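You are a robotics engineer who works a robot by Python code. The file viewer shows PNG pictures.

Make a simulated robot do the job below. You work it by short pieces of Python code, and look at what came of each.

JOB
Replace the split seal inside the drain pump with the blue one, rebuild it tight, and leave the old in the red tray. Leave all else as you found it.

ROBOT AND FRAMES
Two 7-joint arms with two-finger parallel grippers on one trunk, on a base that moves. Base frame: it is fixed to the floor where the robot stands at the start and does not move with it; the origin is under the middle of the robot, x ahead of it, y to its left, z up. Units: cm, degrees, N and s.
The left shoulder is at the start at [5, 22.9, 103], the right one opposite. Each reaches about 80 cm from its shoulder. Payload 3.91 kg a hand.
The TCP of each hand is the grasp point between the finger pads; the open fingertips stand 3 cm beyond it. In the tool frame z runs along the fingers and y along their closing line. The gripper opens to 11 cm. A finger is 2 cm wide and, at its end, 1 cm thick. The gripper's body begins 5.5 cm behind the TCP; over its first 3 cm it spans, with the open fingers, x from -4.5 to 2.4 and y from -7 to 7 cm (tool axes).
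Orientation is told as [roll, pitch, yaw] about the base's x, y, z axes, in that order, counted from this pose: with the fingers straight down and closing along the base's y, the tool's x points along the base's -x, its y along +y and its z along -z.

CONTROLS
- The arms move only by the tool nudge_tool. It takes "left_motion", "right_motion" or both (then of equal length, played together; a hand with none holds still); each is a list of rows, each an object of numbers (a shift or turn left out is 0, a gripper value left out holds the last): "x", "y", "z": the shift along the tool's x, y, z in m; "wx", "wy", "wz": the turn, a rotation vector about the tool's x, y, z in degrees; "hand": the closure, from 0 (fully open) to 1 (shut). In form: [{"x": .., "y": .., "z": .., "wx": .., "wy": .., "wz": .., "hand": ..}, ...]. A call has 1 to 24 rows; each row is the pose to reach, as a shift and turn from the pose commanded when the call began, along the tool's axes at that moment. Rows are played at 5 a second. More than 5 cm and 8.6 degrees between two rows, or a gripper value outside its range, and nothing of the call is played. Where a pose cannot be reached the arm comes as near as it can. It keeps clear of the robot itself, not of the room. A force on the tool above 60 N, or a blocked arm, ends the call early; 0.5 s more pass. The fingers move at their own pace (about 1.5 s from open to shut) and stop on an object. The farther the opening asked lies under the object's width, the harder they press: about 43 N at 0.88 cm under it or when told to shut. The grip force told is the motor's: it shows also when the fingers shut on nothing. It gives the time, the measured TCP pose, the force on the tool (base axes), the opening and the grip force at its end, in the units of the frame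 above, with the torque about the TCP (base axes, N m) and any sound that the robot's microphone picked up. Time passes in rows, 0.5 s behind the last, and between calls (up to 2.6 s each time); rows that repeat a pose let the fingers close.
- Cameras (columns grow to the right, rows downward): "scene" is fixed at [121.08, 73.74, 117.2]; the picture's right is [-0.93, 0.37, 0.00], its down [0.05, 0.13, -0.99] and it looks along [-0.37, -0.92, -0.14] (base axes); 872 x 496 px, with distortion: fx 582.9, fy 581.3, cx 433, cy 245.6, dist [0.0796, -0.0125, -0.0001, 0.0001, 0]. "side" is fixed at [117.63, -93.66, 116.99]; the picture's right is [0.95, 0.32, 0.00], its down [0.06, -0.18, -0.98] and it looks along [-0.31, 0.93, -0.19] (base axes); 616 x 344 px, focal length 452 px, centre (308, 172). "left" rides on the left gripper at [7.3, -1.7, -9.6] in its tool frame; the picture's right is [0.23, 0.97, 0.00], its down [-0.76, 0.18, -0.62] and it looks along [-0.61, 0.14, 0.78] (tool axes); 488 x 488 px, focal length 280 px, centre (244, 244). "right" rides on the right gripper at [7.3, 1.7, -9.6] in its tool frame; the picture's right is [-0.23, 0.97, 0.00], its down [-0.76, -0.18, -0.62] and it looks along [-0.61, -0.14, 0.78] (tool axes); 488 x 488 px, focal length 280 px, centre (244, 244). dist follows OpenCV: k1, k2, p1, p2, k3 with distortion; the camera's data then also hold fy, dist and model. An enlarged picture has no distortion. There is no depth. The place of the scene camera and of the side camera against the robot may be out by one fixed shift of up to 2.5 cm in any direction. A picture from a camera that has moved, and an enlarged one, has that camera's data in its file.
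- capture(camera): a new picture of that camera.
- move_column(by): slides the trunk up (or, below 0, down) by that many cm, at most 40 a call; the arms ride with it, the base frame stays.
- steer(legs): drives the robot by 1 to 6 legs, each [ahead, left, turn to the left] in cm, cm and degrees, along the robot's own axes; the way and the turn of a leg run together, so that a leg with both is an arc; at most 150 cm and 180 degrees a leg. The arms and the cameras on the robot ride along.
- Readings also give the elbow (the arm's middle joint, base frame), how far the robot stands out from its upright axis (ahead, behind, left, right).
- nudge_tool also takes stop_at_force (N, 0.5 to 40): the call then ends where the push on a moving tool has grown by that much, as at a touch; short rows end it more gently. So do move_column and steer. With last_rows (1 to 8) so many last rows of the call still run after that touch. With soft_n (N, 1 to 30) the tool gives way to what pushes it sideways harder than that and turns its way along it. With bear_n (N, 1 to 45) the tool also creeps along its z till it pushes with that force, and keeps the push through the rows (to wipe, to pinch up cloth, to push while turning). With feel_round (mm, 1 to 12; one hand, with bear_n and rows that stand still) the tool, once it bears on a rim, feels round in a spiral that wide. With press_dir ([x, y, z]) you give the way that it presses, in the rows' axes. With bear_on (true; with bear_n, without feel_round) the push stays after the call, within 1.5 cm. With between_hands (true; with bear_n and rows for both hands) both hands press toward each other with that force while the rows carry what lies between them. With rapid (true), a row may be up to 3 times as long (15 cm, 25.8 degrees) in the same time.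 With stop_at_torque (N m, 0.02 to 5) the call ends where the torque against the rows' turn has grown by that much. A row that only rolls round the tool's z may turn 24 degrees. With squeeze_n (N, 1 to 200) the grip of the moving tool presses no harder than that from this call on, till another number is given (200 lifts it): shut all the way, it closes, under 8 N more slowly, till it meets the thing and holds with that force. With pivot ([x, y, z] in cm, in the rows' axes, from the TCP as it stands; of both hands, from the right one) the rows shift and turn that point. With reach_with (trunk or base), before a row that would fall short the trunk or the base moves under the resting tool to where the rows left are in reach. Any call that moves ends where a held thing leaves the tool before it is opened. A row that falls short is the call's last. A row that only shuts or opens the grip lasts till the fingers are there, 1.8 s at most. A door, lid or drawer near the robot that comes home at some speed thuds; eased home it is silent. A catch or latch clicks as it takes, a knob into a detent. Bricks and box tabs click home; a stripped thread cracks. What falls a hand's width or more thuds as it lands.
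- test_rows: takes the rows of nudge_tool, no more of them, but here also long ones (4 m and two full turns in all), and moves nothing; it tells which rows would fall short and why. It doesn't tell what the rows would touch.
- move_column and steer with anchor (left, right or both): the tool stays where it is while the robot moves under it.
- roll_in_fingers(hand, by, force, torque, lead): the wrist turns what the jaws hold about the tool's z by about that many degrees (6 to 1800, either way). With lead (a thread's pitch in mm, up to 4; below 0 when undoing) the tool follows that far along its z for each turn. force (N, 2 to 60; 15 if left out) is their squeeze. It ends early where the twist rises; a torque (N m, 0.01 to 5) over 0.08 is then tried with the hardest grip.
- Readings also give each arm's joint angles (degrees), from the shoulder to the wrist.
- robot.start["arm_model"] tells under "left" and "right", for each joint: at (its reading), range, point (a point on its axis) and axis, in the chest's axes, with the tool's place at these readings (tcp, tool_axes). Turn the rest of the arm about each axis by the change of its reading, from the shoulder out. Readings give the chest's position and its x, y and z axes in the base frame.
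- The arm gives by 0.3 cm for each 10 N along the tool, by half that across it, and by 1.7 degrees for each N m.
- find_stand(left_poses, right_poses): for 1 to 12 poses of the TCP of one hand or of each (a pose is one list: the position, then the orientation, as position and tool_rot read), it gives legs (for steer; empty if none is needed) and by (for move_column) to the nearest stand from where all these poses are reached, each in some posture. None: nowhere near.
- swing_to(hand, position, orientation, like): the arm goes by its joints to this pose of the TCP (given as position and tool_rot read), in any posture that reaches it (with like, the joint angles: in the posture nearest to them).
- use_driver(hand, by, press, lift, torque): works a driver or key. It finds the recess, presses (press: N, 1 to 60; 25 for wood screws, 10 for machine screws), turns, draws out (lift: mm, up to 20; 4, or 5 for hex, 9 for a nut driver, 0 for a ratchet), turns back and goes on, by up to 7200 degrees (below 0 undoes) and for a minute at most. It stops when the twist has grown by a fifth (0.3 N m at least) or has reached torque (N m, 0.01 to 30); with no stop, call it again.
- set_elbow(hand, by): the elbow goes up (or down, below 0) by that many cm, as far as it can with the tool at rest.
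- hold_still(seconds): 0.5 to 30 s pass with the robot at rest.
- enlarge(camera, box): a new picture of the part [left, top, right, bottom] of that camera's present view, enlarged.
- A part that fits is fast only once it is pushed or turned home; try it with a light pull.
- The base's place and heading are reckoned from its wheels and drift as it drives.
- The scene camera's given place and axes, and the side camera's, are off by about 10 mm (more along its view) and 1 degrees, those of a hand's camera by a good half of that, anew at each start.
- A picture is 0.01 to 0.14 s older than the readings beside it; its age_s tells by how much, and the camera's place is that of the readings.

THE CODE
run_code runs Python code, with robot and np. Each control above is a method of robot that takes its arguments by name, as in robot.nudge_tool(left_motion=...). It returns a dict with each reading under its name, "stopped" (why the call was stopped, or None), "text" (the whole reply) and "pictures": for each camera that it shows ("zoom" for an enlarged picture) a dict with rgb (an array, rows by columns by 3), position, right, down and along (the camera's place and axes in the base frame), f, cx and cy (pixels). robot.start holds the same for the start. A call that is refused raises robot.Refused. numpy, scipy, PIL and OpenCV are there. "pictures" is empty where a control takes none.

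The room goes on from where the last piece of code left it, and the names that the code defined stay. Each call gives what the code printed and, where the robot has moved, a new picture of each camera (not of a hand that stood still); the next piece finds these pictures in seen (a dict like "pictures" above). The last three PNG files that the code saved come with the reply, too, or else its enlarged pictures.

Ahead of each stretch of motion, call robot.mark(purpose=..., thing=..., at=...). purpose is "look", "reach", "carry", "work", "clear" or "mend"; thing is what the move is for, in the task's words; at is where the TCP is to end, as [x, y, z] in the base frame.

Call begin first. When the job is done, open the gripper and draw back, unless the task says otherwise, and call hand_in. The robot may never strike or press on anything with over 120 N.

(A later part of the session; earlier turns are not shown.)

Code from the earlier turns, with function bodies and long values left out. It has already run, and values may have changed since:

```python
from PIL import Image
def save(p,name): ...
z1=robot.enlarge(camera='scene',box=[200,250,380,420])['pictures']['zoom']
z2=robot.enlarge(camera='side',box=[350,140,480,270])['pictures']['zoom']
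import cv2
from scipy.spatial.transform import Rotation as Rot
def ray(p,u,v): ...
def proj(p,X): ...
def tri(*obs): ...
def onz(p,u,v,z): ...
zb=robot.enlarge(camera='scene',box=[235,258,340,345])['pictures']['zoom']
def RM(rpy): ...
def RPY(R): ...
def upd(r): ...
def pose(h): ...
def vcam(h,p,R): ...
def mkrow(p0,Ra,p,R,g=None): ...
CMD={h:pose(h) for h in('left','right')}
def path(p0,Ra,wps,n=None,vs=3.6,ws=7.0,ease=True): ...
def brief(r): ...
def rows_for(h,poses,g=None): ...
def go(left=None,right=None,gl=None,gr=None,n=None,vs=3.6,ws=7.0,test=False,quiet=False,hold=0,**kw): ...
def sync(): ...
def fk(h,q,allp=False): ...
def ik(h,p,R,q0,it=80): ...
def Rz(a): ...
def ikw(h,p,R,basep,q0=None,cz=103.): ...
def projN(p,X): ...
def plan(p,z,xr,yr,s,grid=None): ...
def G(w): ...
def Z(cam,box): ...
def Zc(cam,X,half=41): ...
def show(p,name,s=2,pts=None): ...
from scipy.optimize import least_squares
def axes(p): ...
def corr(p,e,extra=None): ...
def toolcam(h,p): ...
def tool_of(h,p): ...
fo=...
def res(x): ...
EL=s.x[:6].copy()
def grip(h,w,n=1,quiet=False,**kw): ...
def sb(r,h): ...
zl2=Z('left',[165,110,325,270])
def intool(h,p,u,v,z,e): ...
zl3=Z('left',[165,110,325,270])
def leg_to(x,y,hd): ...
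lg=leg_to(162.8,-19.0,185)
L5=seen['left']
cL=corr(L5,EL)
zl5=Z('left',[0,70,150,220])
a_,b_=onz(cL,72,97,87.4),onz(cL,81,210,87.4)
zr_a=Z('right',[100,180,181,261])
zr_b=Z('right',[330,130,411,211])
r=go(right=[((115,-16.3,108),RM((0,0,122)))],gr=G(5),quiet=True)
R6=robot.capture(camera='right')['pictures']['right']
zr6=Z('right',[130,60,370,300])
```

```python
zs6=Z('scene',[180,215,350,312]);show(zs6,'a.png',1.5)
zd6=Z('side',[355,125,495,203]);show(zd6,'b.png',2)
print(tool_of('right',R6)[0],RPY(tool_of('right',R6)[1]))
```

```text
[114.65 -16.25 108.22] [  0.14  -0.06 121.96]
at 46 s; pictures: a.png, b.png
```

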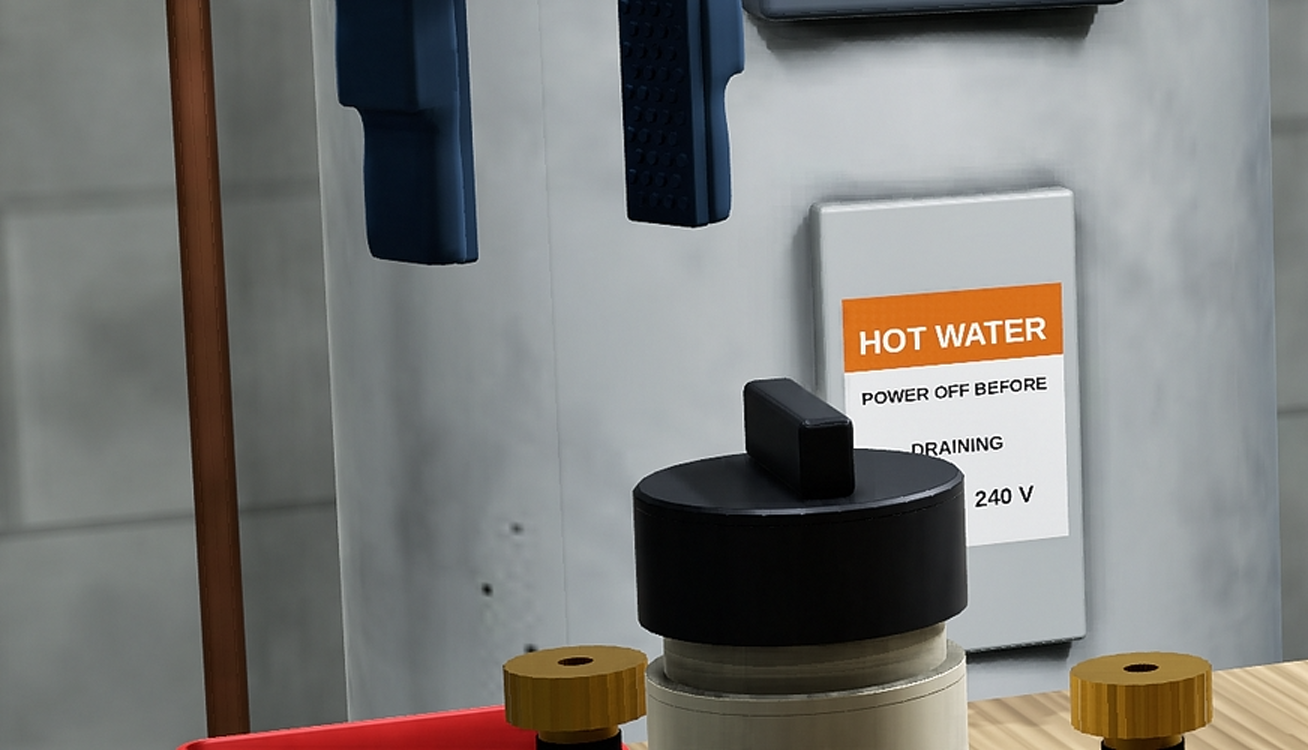

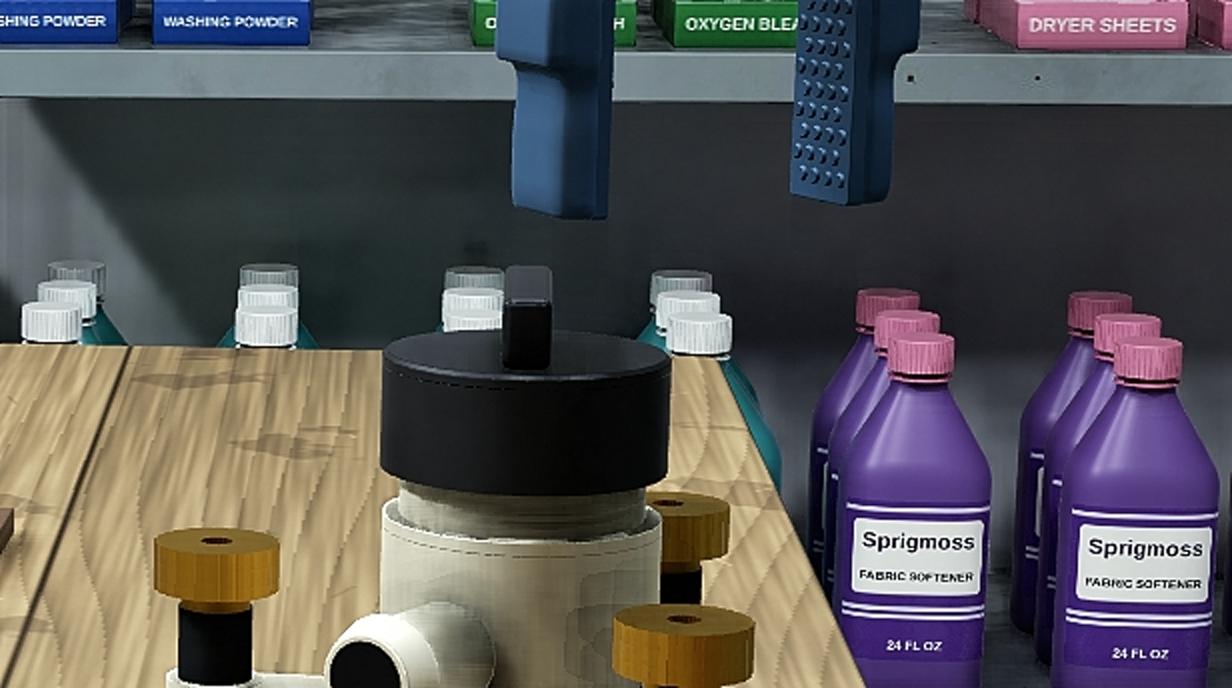

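```python
FO=[] # finger obs in hand cams: (hand,pic,width,sx,sy,u,v)
FO+=[('left',)+f for f in fo]
FO+=[('left',zl2,3.19,1,-1,303/2,409/2),('left',zl2,3.19,1,1,706/2,491/2),('left',zl2,3.19,-1,1,640/2,678/2),('left',zl3,1.89,1,-1,382/2,425/2),('left',zl3,1.89,1,1,631/2,477/2)]
FO+=[('right',zr_a,10.99,1,-1,219,151),('right',zr_a,10.99,-1,-1,319,330),('right',zr_b,10.99,1,1,208,154),('right',zr_b,10.99,-1,1,202,388),
     ('right',zr6,5.05,1,-1,125.5,270.5),('right',zr6,5.05,-1,-1,150.5,332.5),('right',zr6,5.05,1,1,343,223.5)]
OB=[] # (cam, stop id, pic, point name, u, v, sigma px of native picture)
def ob(cam,sid,pic,s,pts,sig=0.4):
    for nm,(u,v) in pts.items():OB.append((cam,sid,pic,nm,(u+0.5)/s-0.5,(v+0.5)/s-0.5,sig))
ob('scene',None,zs6,1.5,dict(B=(575,661),A=(1141,667),tab=(797,400)),0.25)
ob('scene',None,zb,1,dict(B=(252,244),C=(342,345),A=(672,249)),0.25)
ob('scene',None,z1,1,dict(c1=(648,381),c2=(278,447),c3=(225,328)))
ob('side',None,zd6,2,dict(A=(215,540),B=(683,619),C=(667,502),tab=(528,285)),0.25)
ob('side',None,z2,1,dict(c1=(192,216),c2=(415,226),c3=(436,305),c4=(171,288)))
ob('right',6,zr6,2,dict(B=(474.5,338),C=(342,785),c3=(283,0),c4=(956,222),tab=(564,804)))
ob('left',5,zl5,2,dict(B=(4,607),c3=(455,180),c4=(527,932)),0.6)
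STOP={6:('right',R6),5:('left',L5)}
FF=[] # fingers seen by fixed cams: (cam,stop,pic,width,sx,sy,u,v)
for sx,sy,u,v in[(-1,-1,478,261),(1,1,628,220),(-1,1,696,227)]:FF.append(('scene',6,zs6,5.05,sx,sy,u/1.5,v/1.5))
for sx,sy,u,v in[(1,1,607,217),(-1,-1,790,194),(1,-1,848,206)]:FF.append(('side',6,zd6,5.05,sx,sy,u/2,v/2))
F0={'scene':582.9,'side':451.5,'left':279.6,'right':279.6}
FREE={}
def pumppt(m,nm):
    cx,cy,an,rad,zn,zp_,a1,a2,b1,ztab=m
    def w(x,y,z):return np.r_[Rz(an)[:2,:2]@[x,y]+[cx,cy],z]
    if nm in'ABC':
        t=np.radians({'A':180,'B':-60,'C':60}[nm]);return w(rad*np.cos(t),rad*np.sin(t),zn)
    return {'c1':w(-a1,b1,zp_),'c2':w(a2,b1,zp_),'c3':w(a2,-b1,zp_),'c4':w(-a1,-b1,zp_),'tab':w(0,0,ztab)}[nm]
def unpack(x):
    d=dict(left=x[0:6],right=x[6:12],scene=x[12:18],side=x[18:24],fg=x[24:27],m=x[27:37]);k=37
    for sid in STOP:d[sid]=x[k:k+6];k+=6
    for nm in FREE:d[nm]=x[k:k+3];k+=3
    return d
def toolpose(sid,d):
    h,pic=STOP[sid];p,R=tool_of(h,pic);e=d[sid]
    return p+e[:3],Rot.from_rotvec(np.radians(e[3:])).as_matrix()@R
def handcam(h,pic,p,R,e):
    c=corr(toolcam(h,pic),e);q=dict(c);q['position']=p+R@c['position']
    for k in('right','down','along'):q[k]=R@c[k]
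    return q
def resid(x,lab=False):
    d=unpack(x);dw,hx,tz=d['fg'];r=[];L_=[]
    for h in('left','right'):r+=[d[h][:3]/0.4,d[h][3:]/0.7]
    for h in('scene','side'):r+=[d[h][:3]/5,d[h][3:]/4]
    r.append([(dw-0.07)/0.04,(hx-0.95)/0.05,(tz-3)/0.03])
    for sid in STOP:r+=[d[sid][:3]/0.1,d[sid][3:]/0.12]
    n0=sum(len(a) for a in r)
    for h,p,w,sx,sy,u,v in FO:
        r.append((proj(corr(toolcam(h,p),d[h]),[sx*hx,sy*(w/2+dw),tz])-[u,v])/(p['f']/279.6)/0.5);L_.append(('fo',h,w,sx,sy))
    TP={sid:toolpose(sid,d) for sid in STOP}
    for cam,sid,pic,w,sx,sy,u,v in FF:
        p,R=TP[sid];r.append((proj(corr(pic,d[cam]),p+R@[sx*hx,sy*(w/2+dw),tz])-[u,v])/(pic['f']/F0[cam])/0.35);L_.append(('ff',cam,sid,sx,sy))
    for cam,sid,pic,nm,u,v,sig in OB:
        X=d[nm] if nm in FREE else pumppt(d['m'],nm)
        c=corr(pic,d[cam]) if sid is None else handcam(cam,pic,*TP[sid],d[cam])
        r.append((proj(c,X)-[u,v])/(pic['f']/F0[cam])/sig);L_.append((cam,sid,nm))
    r=np.concatenate(r)
    if lab:return [(l,r[n0+2*i:n0+2*i+2].round(1)) for i,l in enumerate(L_)]
    return r
SOL=None
def solve(verbose=True):
    global SOL,EL,ER
    x=np.zeros(37+6*len(STOP)+3*len(FREE))
    if SOL is None:x[24:27]=[0.07,0.95,3];x[27:37]=[111.5,-10.8,1.5,6.4,97.2,87.5,8,8.5,8.4,103.3]
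    else:x[:37]=np.r_[SOL['left'],SOL['right'],SOL['scene'],SOL['side'],SOL['fg'],SOL['m']]
    k=37+6*len(STOP)
    for nm in FREE:x[k:k+3]=FREE[nm];k+=3
    s=least_squares(resid,x,loss='soft_l1',f_scale=2);SOL=unpack(s.x);EL,ER=SOL['left'],SOL['right']
    sd_=unpack(np.sqrt(np.diag(np.linalg.inv(s.jac.T@s.jac))))
    if verbose:
        for k in SOL:print(k,SOL[k],'+-',sd_[k])
        print('cost',s.cost,[(l,v) for l,v in resid(s.x,True) if np.abs(v).max()>1.8])
solve()
p6,Rt6=toolpose(6,SOL);print('tool',p6,'B in tool',Rt6.T@(pumppt(SOL['m'],'B')-p6),[pumppt(SOL['m'],n) for n in'ABC'])
```

```text
left [-0.03  0.21  0.11 -0.19 -0.03  0.62] +- [0.07 0.08 0.06 0.29 0.25 0.15]
right [-0.15  0.18  0.56 -0.3  -0.18  0.06] +- [0.06 0.07 0.05 0.26 0.21 0.12]
scene [-5.53 -0.39  0.09 -0.37  2.71  0.32] +- [0.43 0.31 0.56 0.19 0.26 0.13]
side [-3.21  1.09  0.12  0.19  2.81  1.38] +- [0.43 0.32 0.47 0.2  0.28 0.17]
fg [0.09 0.96 3.  ] +- [0.01 0.01 0.03]
m [111.29 -10.89   2.51   6.34  97.01  87.53   8.43   8.34   8.33 102.69] +- [0.11 0.11 0.21 0.04 0.12 0.16 0.07 0.05 0.05 0.11]
6 [ 0.07 -0.   -0.04 -0.02  0.05 -0.04] +- [0.1  0.09 0.1  0.12 0.12 0.12]
5 [-0.07  0.    0.04  0.04 -0.    0.1 ] +- [0.1  0.09 0.1  0.12 0.12 0.13]
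cost 23.857637058343354 [(('fo', 'right', 10.99, -1, 1), array([-0.4, -3.2]))]
tool [114.72 -16.25 108.18] B in tool [-0.01 -0.02 11.17] [array([104.96, -11.17,  97.01]), array([114.7 , -16.24,  97.01]), array([114.22,  -5.27,  97.01])]
at 46 s; pictures: none, as the robot has not moved
```

```python
def fc(cam,p):return corr(p,SOL[cam])
def hz(cam,p,xy,u,v):
    """height, and sideways offset, where the ray passes the upright through xy"""
    o,d=ray(fc(cam,p),u,v);t=((np.array(xy[:2])-o[:2])@d[:2])/(d[:2]@d[:2]);X=o+t*d
    s=np.cross(np.r_[d[:2],0]/np.linalg.norm(d[:2]),X-np.r_[xy[:2],X[2]])[2]
    return round(X[2],2),round(s,2)
A_,B_,C_=[pumppt(SOL['m'],n) for n in'ABC'];O_=SOL['m'][:2]
zA=Zc('scene',pumppt(SOL['m'],'A')*0+[103.8,-9.2,95.5],20);show(zA,'a.png',1.5)
for nm,u,v in[('nut top L',619,254),('nut top R',725,252),('knurl bot R',725,286),('spacer top R',704,301),('spacer bot R',705,364),('spacer L',644,340),('ear top R',716,363),('ear bot R',716,392)]:print(nm,hz('scene',zb,A_,u,v))
for nm,u,v in[('cap top L',294,117),('cap top R',541,108),('cap bot L',298,212),('cap bot R',543,203),('body top L',303,254),('body top R',542,240),('body bot R',548,420),('red bot R',550,445),('disc top R',583,452)]:print(nm,hz('scene',zb,O_,u,v))
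c=fc('scene',z1);print('table z', hz('scene',z1,pumppt(SOL['m'],'c2'),279,475),hz('scene',z1,pumppt(SOL['m'],'c1'),649,405))
```

```text
nut top L (np.float64(96.94), np.float64(1.32))
nut top R (np.float64(96.88), np.float64(-1.35))
knurl bot R (np.float64(95.98), np.float64(-1.33))
spacer top R (np.float64(95.6), np.float64(-0.79))
spacer bot R (np.float64(93.93), np.float64(-0.78))
spacer L (np.float64(94.64), np.float64(0.75))
ear top R (np.float64(93.94), np.float64(-1.06))
ear bot R (np.float64(93.17), np.float64(-1.04))
cap top L (np.float64(101.21), np.float64(2.93))
cap top R (np.float64(101.14), np.float64(-2.97))
cap bot L (np.float64(98.84), np.float64(2.93))
cap bot R (np.float64(98.73), np.float64(-2.94))
body top L (np.float64(97.78), np.float64(2.85))
body top R (np.float64(97.79), np.float64(-2.89))
body bot R (np.float64(93.15), np.float64(-2.9))
red bot R (np.float64(92.5), np.float64(-2.93))
disc top R (np.float64(92.27), np.float64(-3.74))
table z (np.float64(86.27), np.float64(0.03)) (np.float64(86.34), np.float64(0.02))
at 46 s; pictures: a.png
```

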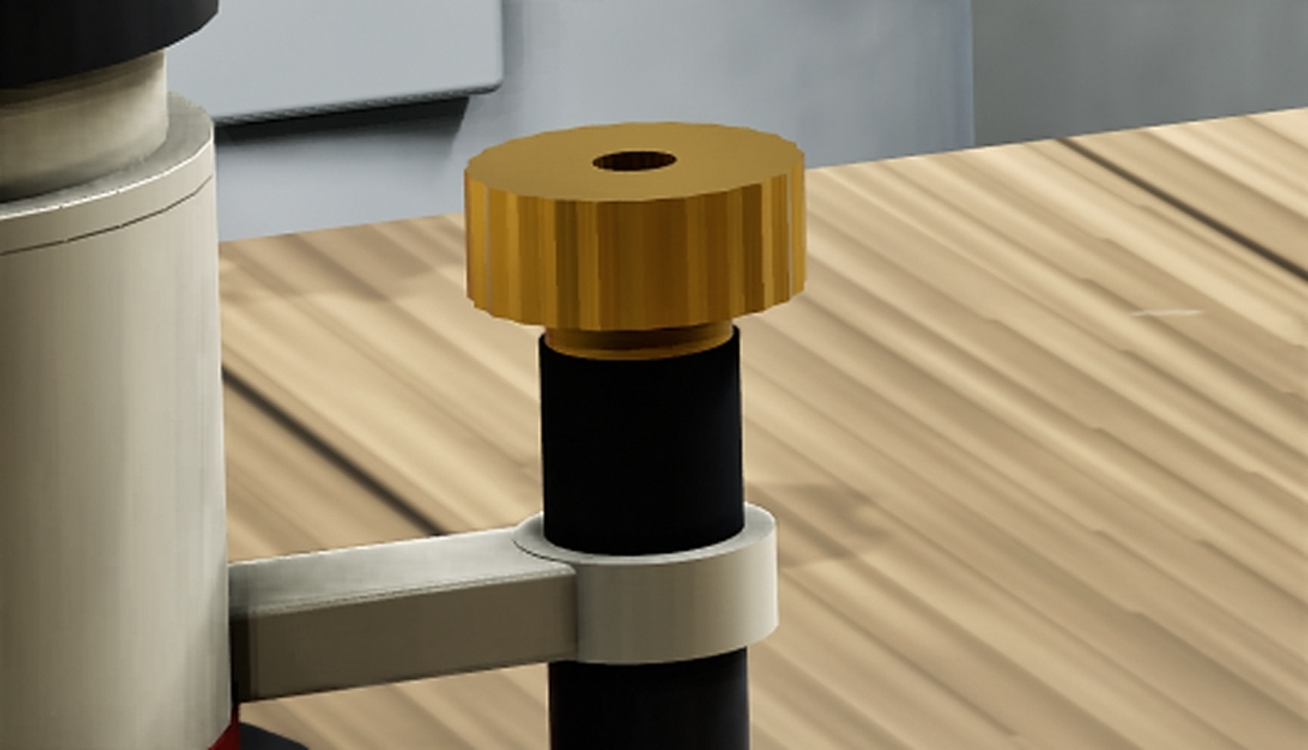

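```python
CMD['right']=(p6.copy(),CMD['right'][1])
def Y(a):return RM((0,0,a))
def R_(wps,g=None,**kw):
    r=go(right=[(np.array(w[:3],float),Y(w[3])) for w in wps],gr=(None if g is None else (G(g) if np.isscalar(g) else [G(x) for x in g])),quiet=True,**kw);sb(r,'right');return r
def HZ(h='right',box=(165,110,325,270),name='a.png',s=2,marks=None):
    z=Z(h,box);im=cv2.resize(z['rgb'].astype(np.uint8),None,fx=s,fy=s,interpolation=cv2.INTER_CUBIC)
    c=corr(toolcam(h,z),SOL[h])
    for (x,y,zz,rad) in (marks or []):
        for t in np.radians(np.arange(0,360,15)):
            u,v=(proj(c,[x+rad*np.cos(t),y+rad*np.sin(t),zz])+0.5)*s-0.5;cv2.circle(im,(int(round(u)),int(round(v))),1,(255,0,255),-1)
        u,v=(proj(c,[x,y,zz])+0.5)*s-0.5;cv2.drawMarker(im,(int(round(u)),int(round(v))),(255,0,255),cv2.MARKER_CROSS,8,1)
    Image.fromarray(im).save(name);return z
def IT(z,u,v,zz,h='right',s=2):return intool(h,z,(u+0.5)/s-0.5,(v+0.5)/s-0.5,zz,SOL[h])
r=R_([(B_[0],B_[1],101.5,80),(B_[0],B_[1],98.85,78)],g=3.9,vs=2.5)
zr7=HZ(marks=[(0,0,1.85,1.32)])
zs7=Z('scene',[215,265,325,328]);show(zs7,'b.png',1.5)
```

```text
t 48.9 right | position: [114.93, -16.11, 98.79] tool_rot: [0.3, -0.1, 77.8] contact_force: [-0.8, -0.3, 0.3] moment: [0.01, 0.0, -0.03] gripper_width: 3.94 finger_force: 0.1 | stopped: None |
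at 49 s; pictures: scene, right, side, a.png, b.png
```

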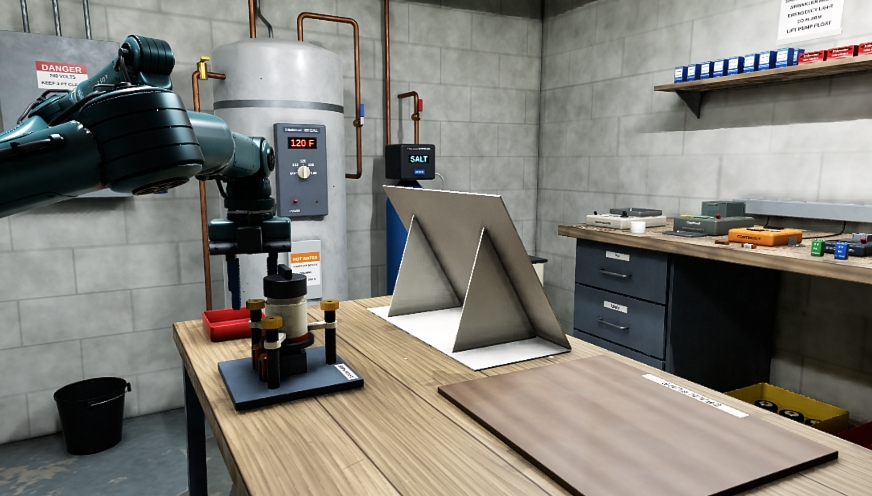

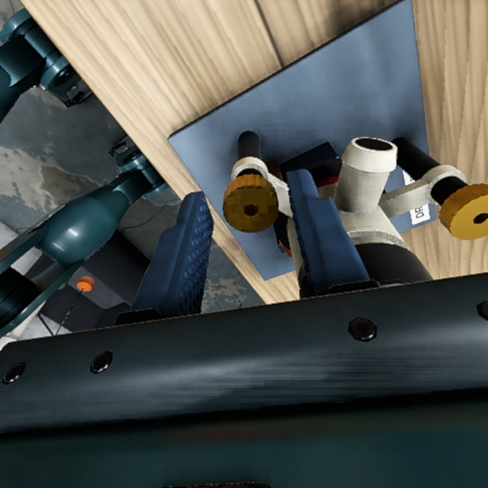

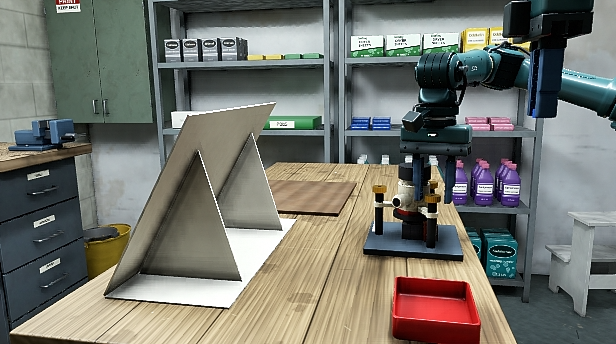

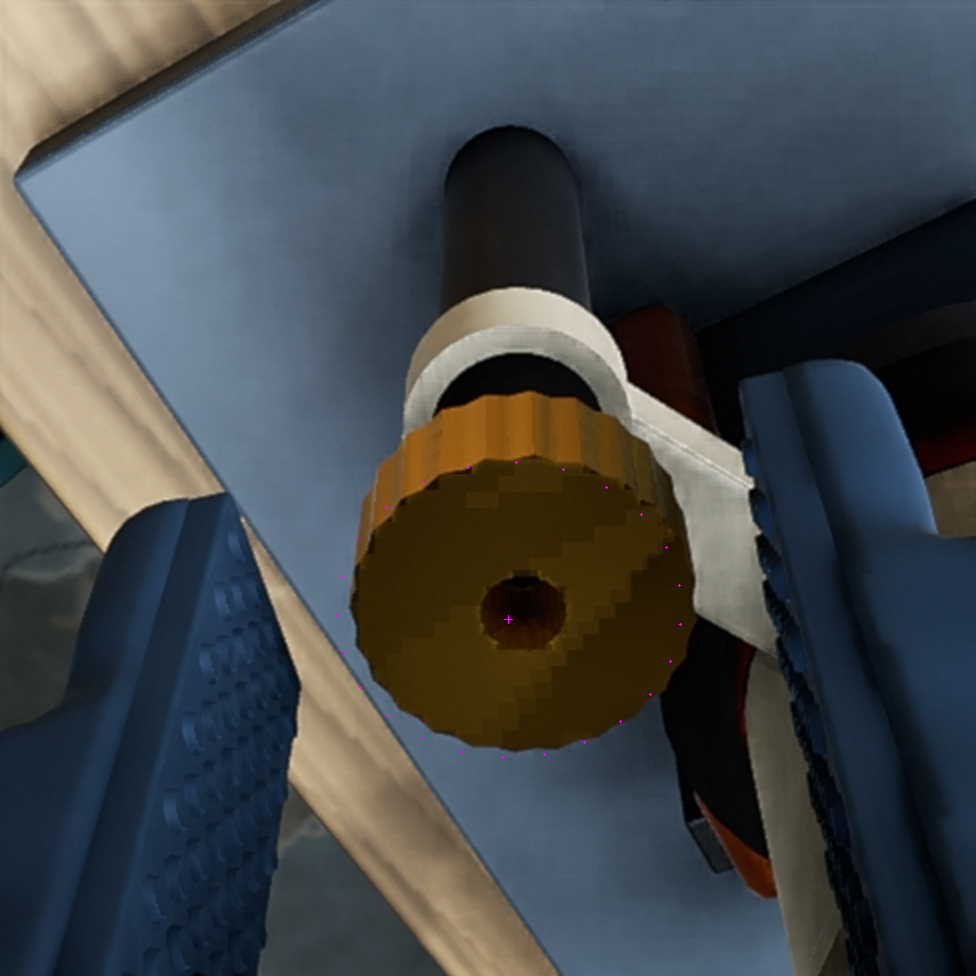

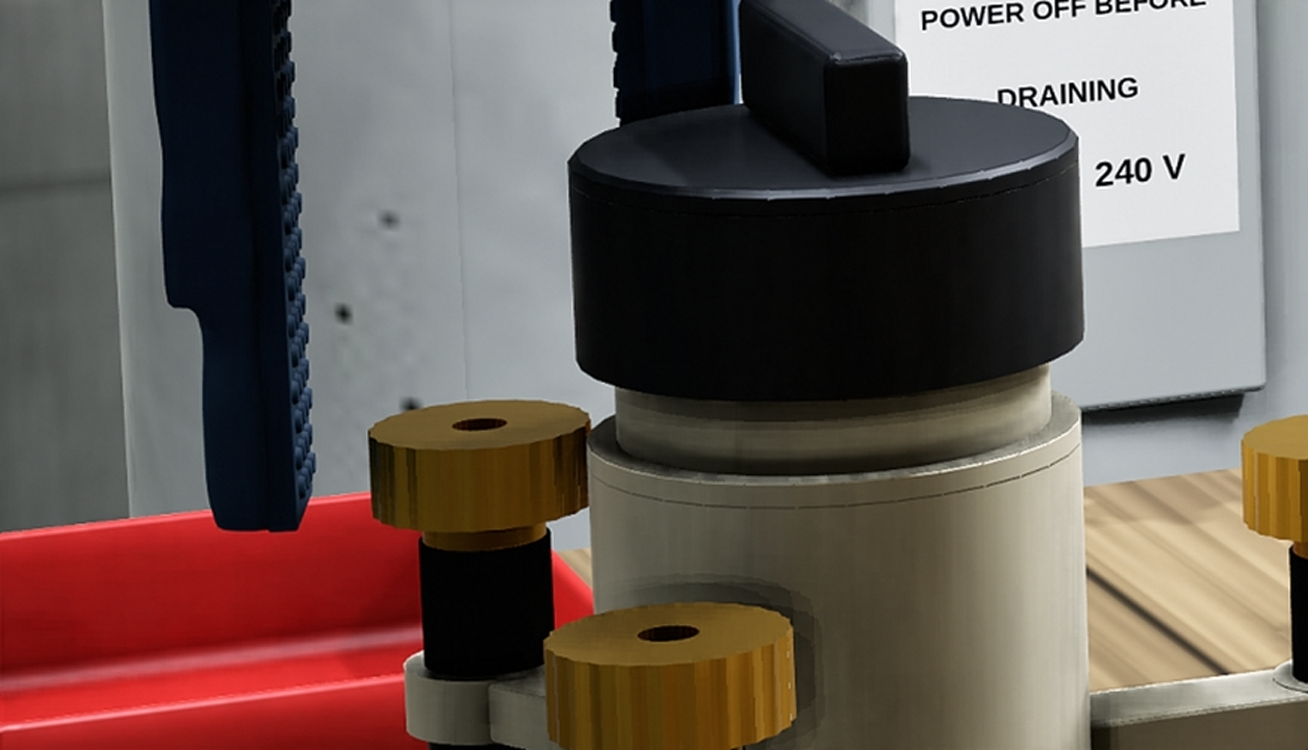

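```python
d=IT(zr7,523.5,612,1.85);print(d)
pc,Rc=CMD['right'];dw=Rc@[d[0],d[1],0];print(dw)
robot.mark(purpose='work',thing='first thumb nut',at=[114.7,-16.2,99.5])
r=R_([(*(pc+dw),78)],g=3.3,n=2)
CMD['right']=(np.array([B_[0],B_[1],98.85]),Y(78))
r=upd(robot.roll_in_fingers(hand='right',by=-90,force=25,torque=0.6,lead=-1.0));brief(r)
zr8=HZ(marks=[(0,0,1.85,1.32)])
zs8=Z('scene',[215,265,325,328]);show(zs8,'b.png',1.5)
```

```text
[0.04 0.13 1.85]
[-0.13 -0.01  0.  ]
t 49.8 right | position: [114.84, -16.31, 98.83] tool_rot: [0.3, -0.1, 77.8] contact_force: [-0.9, 1.1, 0.6] moment: [-0.01, -0.01, -0.02] gripper_width: 3.34 finger_force: 0.1 | stopped: None | 
t 56.4 stopped: None
   left_position: [126.46, -38.53, 114.96]
   left_tool_rot: [-0.1, -0.2, -175.0]
   left_contact_force: [0.0, 0.1, -0.5]
   left_mean force: [0.01, 0.0, 0.06]
   left_moment: [0.02, -0.01, 0.02]
   left_gripper_width: 1.88
   left_finger_force: 20.2
   left_joint angles: [125.7, 40.8, -89.9, 102.5, -57.8, 106.0, -113.4]
   left_elbow: [141.37, -62.82, 124.55]
   right_position: [115.04, -16.15, 98.82]
   right_tool_rot: [0.2, 0.1, 168.4]
   right_contact_force: [-0.1, -0.6, -0.2]
   right_mean force: [0.15, 0.09, 0.13]
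   right_moment: [-0.01, -0.01, -0.01]
   right_gripper_width: 4.04
   right_finger_force: 0.1
   right_joint angles: [97.7, 24.0, -86.6, 89.8, -82.9, 96.3, -97.0]
   right_elbow: [126.49, 11.24, 114.55]
   trunk travel left (down, up): [-32.0, 18.3]
   robot x, y, heading: [163.16, -19.35, -175.3]
   chest position: [162.94, -19.16, 110.07]
   fingers rolled: -90.0
   strokes: 2
at 56 s; pictures: scene, right, side, a.png, b.png
```

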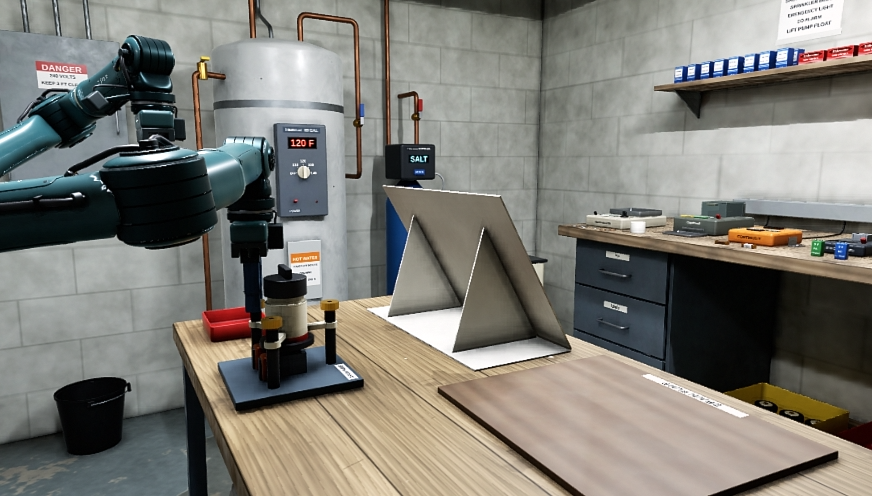

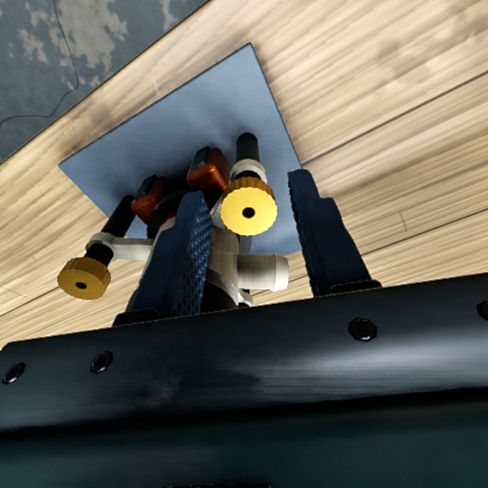

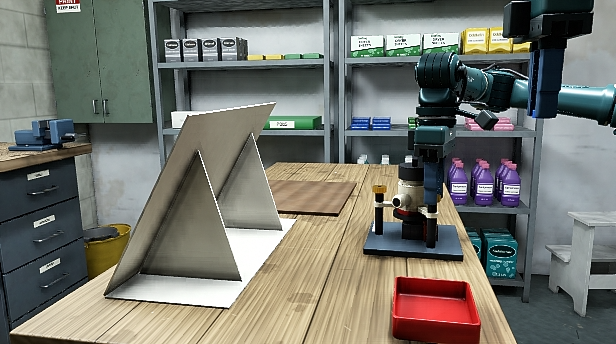

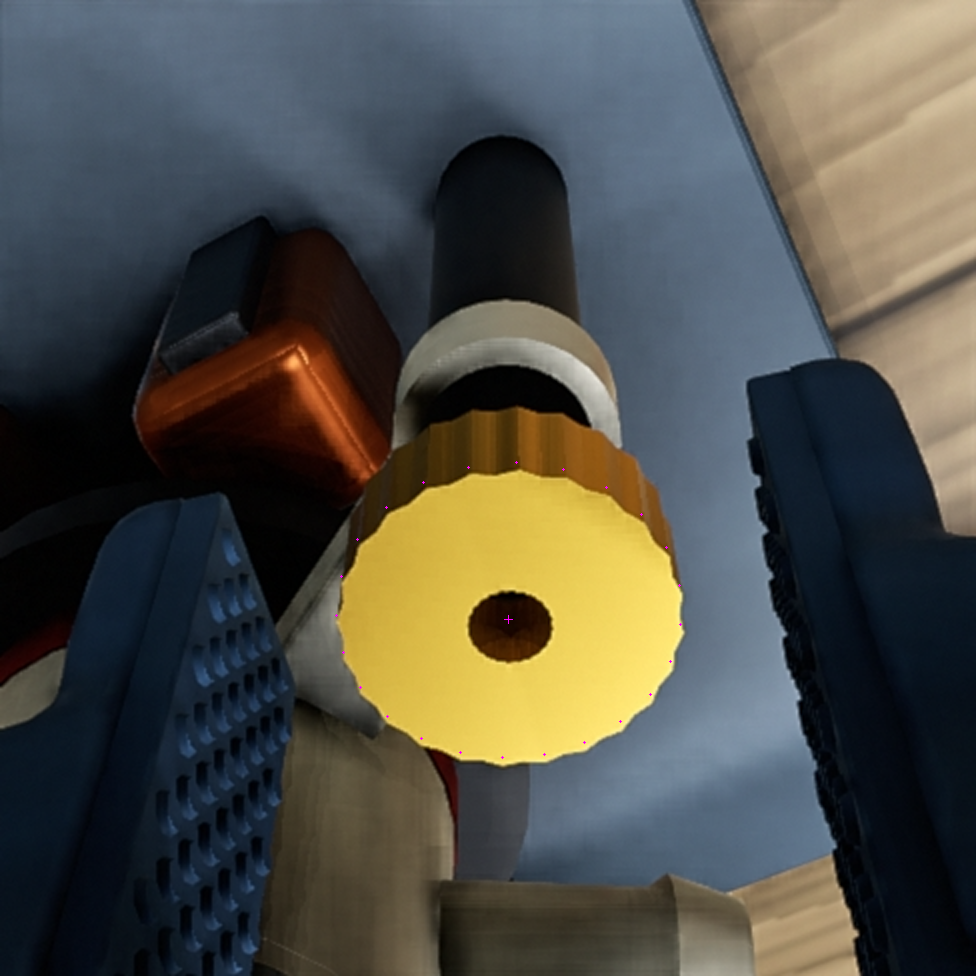

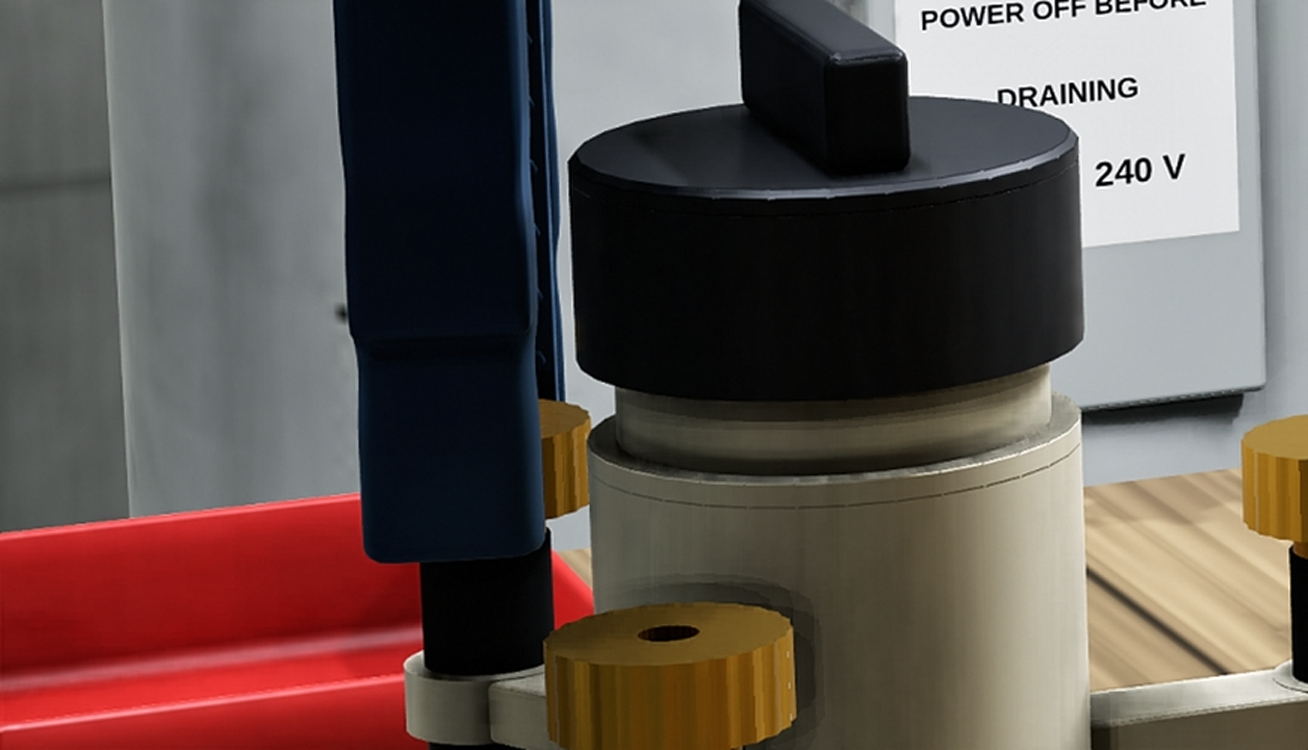

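```python
def prof(z,x0,x1,y0,y1,s=1.5):
    a=z['rgb'][int(y0/s):int(y1/s),int(x0/s):int(x1/s)].astype(float);g=(a[...,1]-a[...,2]).mean(1);return g
print(prof(zs7,560,580,392,420).round(),prof(zs8,560,580,392,420).round(),prof(zs7,560,580,500,530).round(),prof(zs8,560,580,500,530).round(),sep='\n')
def roll(deg,g=None,h='right',dz=0,**kw):
    n=int(np.ceil(abs(deg)/23.));rows=[]
    for i in range(1,n+1):
        row=dict(wz=float(deg*i/n))
        if g is not None:row['hand']=float(G(g))
        rows.append(row)
    r=upd(robot.nudge_tool(**{h+'_motion':rows},**kw));sb(r,h)
    p,R=CMD[h];CMD[h]=(p,R@Rz(deg));return r
CMD['right']=(np.array([B_[0],B_[1],98.875]),Y(168))
r=roll(90,g=3.6)
r=upd(robot.roll_in_fingers(hand='right',by=-1800,force=15,lead=-1.0));sb(r,'right');print(r['right_joint angles'])
zr9=HZ(marks=[(0,0,1.85,1.32)])
zs9=Z('scene',[215,265,325,328]);show(zs9,'b.png',1.5)
```

```text
[-3. -3. -3. -3. -2. -2. -1.  3. 11. 21. 32. 40. 42. 42. 41. 40. 40. 38.
 37.]
[-8. -8. -8. -8. -8. -6.  0. 11. 23. 33. 40. 42. 42. 42. 42. 43. 42. 43.
 43.]
[31. 32. 31. 32. 32. 31. 31. 29. 24. 19. 12.  5.  0. -3. -4. -4. -4. -3.
 -4. -4.]
[55. 55. 55. 54. 54. 52. 49. 42. 32. 20. 10.  2. -2. -3. -3. -3. -3. -3.
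 -4. -4.]
t 57.6 right | position: [114.99, -16.14, 98.81] tool_rot: [0.1, 0.0, 77.8] contact_force: [0.3, 0.4, 0.1] moment: [-0.02, 0.02, -0.04] gripper_width: 3.63 finger_force: 0.1 | stopped: None | 
t 153.4 right | position: [114.97, -17.13, 99.29] tool_rot: [0.0, 1.0, 72.5] contact_force: [-0.1, 0.1, 0.0] moment: [0.02, -0.01, 0.03] gripper_width: 0.01 finger_force: 8.3 | stopped: the grip shut on nothing | fingers rolled: -166.0 ; strokes: 4 ; stopped: the grip shut on nothing
[96.9, 22.7, -84.1, 88.9, -83.7, 97.6, -0.7]
at 153 s; pictures: scene, right, side, a.png, b.png
```

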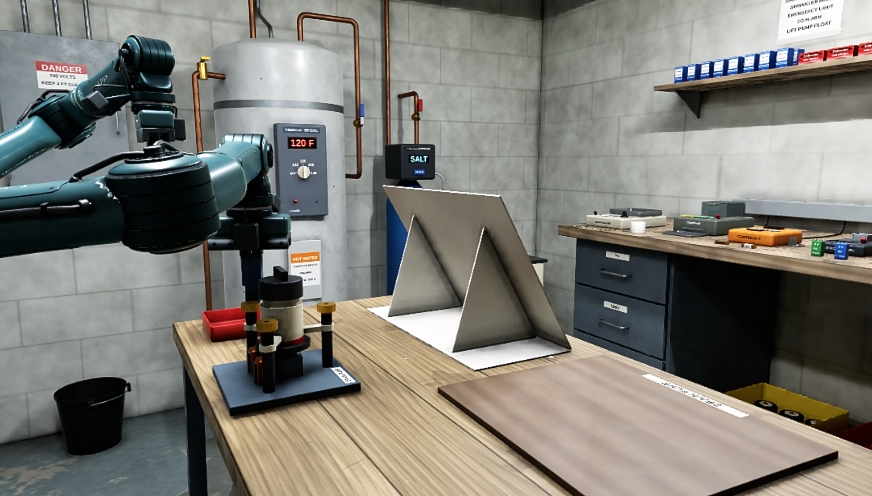

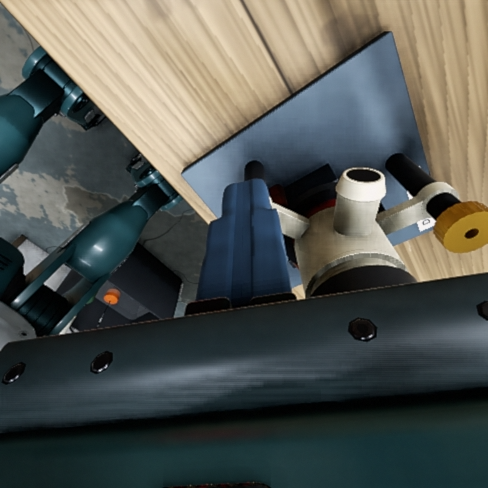

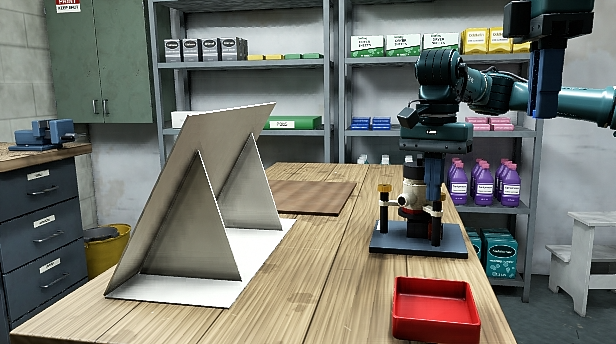

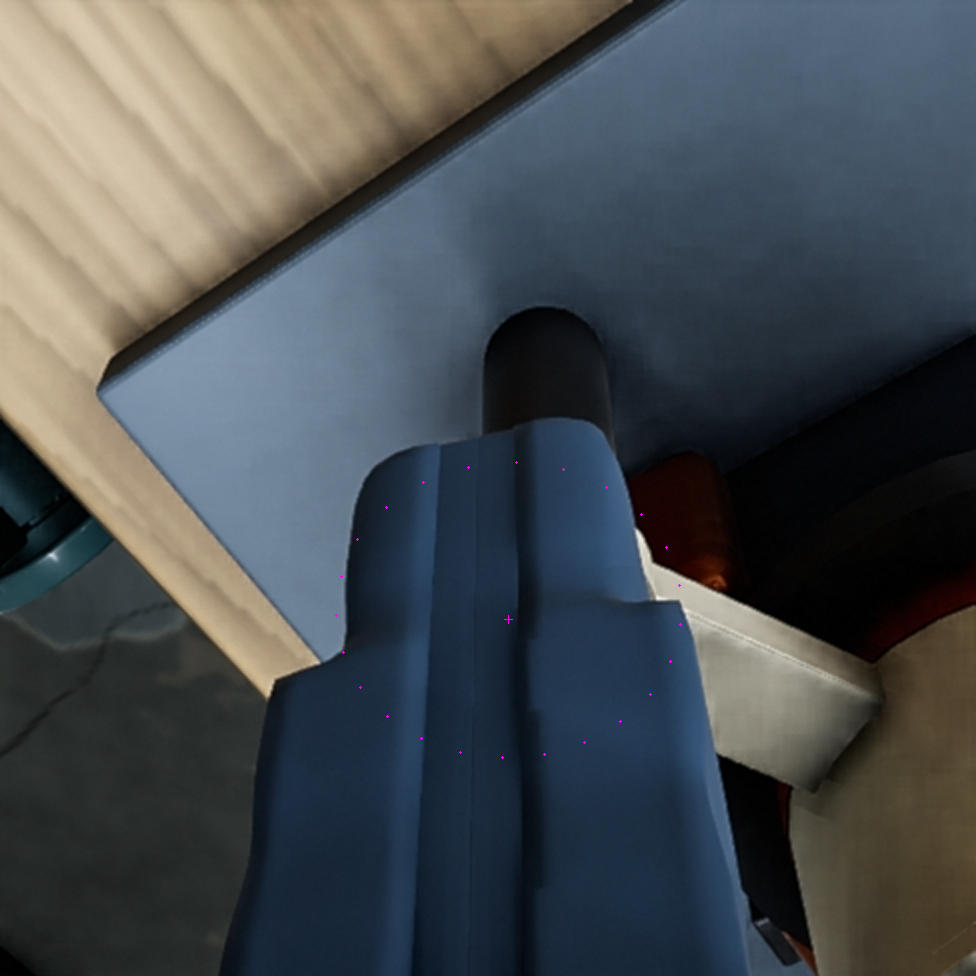

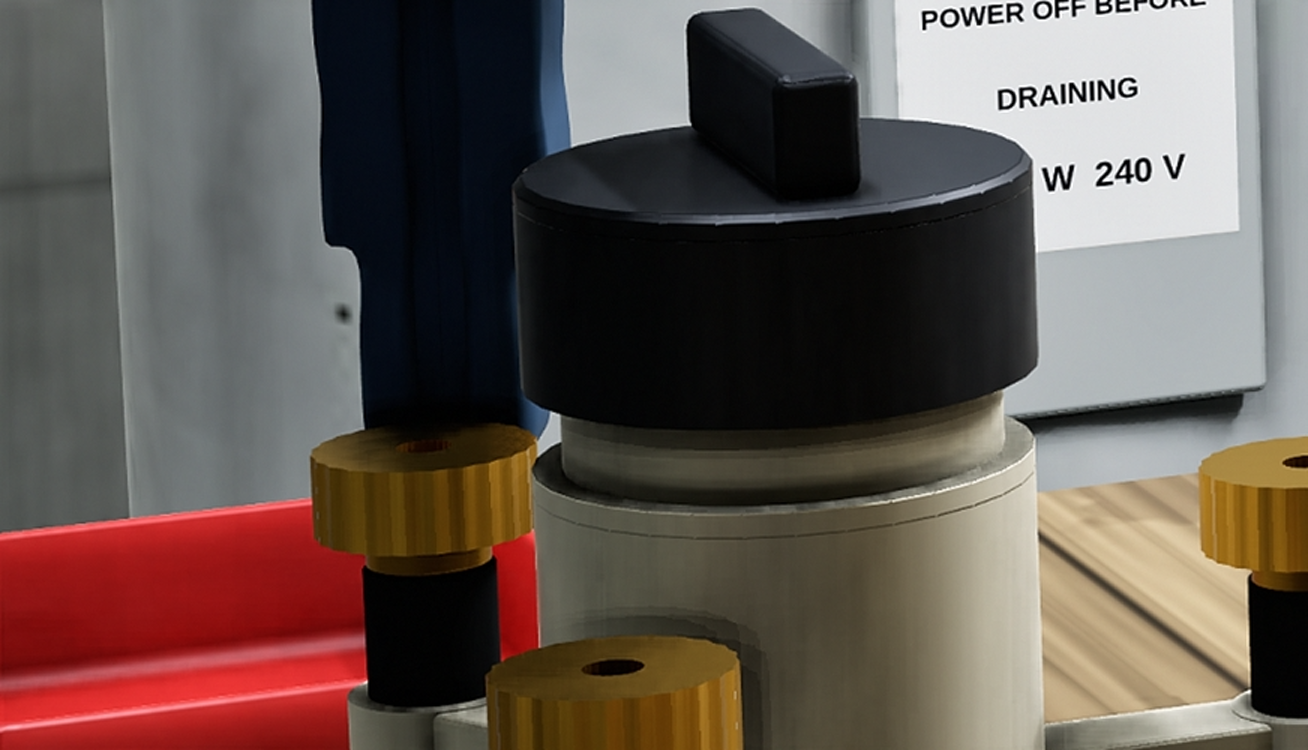

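```python
print(r['text'])
zs10=Z('scene',[205,255,375,420]);show(zs10,'a.png',1.5)
zd10=Z('side',[355,165,485,262]);show(zd10,'b.png',2)
show(seen['right'],'c.png',2)
```

```text
clock: 153.4
left_position: [126.49, -38.74, 114.93]
left_tool_rot: [-0.1, -0.2, -174.9]
left_contact_force: [-0.5, -0.2, 0.1]
left_mean force: [0.03, -0.01, 0.05]
left_moment: [0.01, 0.0, 0.01]
left_gripper_width: 1.88
left_finger_force: 20.3
left_joint angles: [125.9, 40.7, -89.8, 102.1, -57.6, 106.3, -113.5]
left_elbow: [141.4, -62.51, 124.36]
right_position: [114.97, -17.13, 99.29]
right_tool_rot: [0.0, 1.0, 72.5]
right_contact_force: [-0.1, 0.1, 0.0]
right_mean force: [-0.19, 0.01, -0.15]
right_moment: [0.02, -0.01, 0.03]
right_gripper_width: 0.01
right_finger_force: 8.3
right_joint angles: [96.9, 22.7, -84.1, 88.9, -83.7, 97.6, -0.7]
right_elbow: [125.94, 10.85, 113.96]
trunk travel left (down, up): [-31.9, 18.4]
robot x, y, heading: [163.12, -19.4, -175.2]
stands out: [54.4, 29.5, 47.6, 39.2]
chest position: [163.15, -19.3, 109.95]
chest axes: [[-0.9963, -0.0855, 0.0], [0.0855, -0.9963, 0.0], [0.0, 0.0, 1.0]]
fingers rolled: -166.0
strokes: 4
stopped: the grip shut on nothing
at 153 s; pictures: a.png, b.png, c.png
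```

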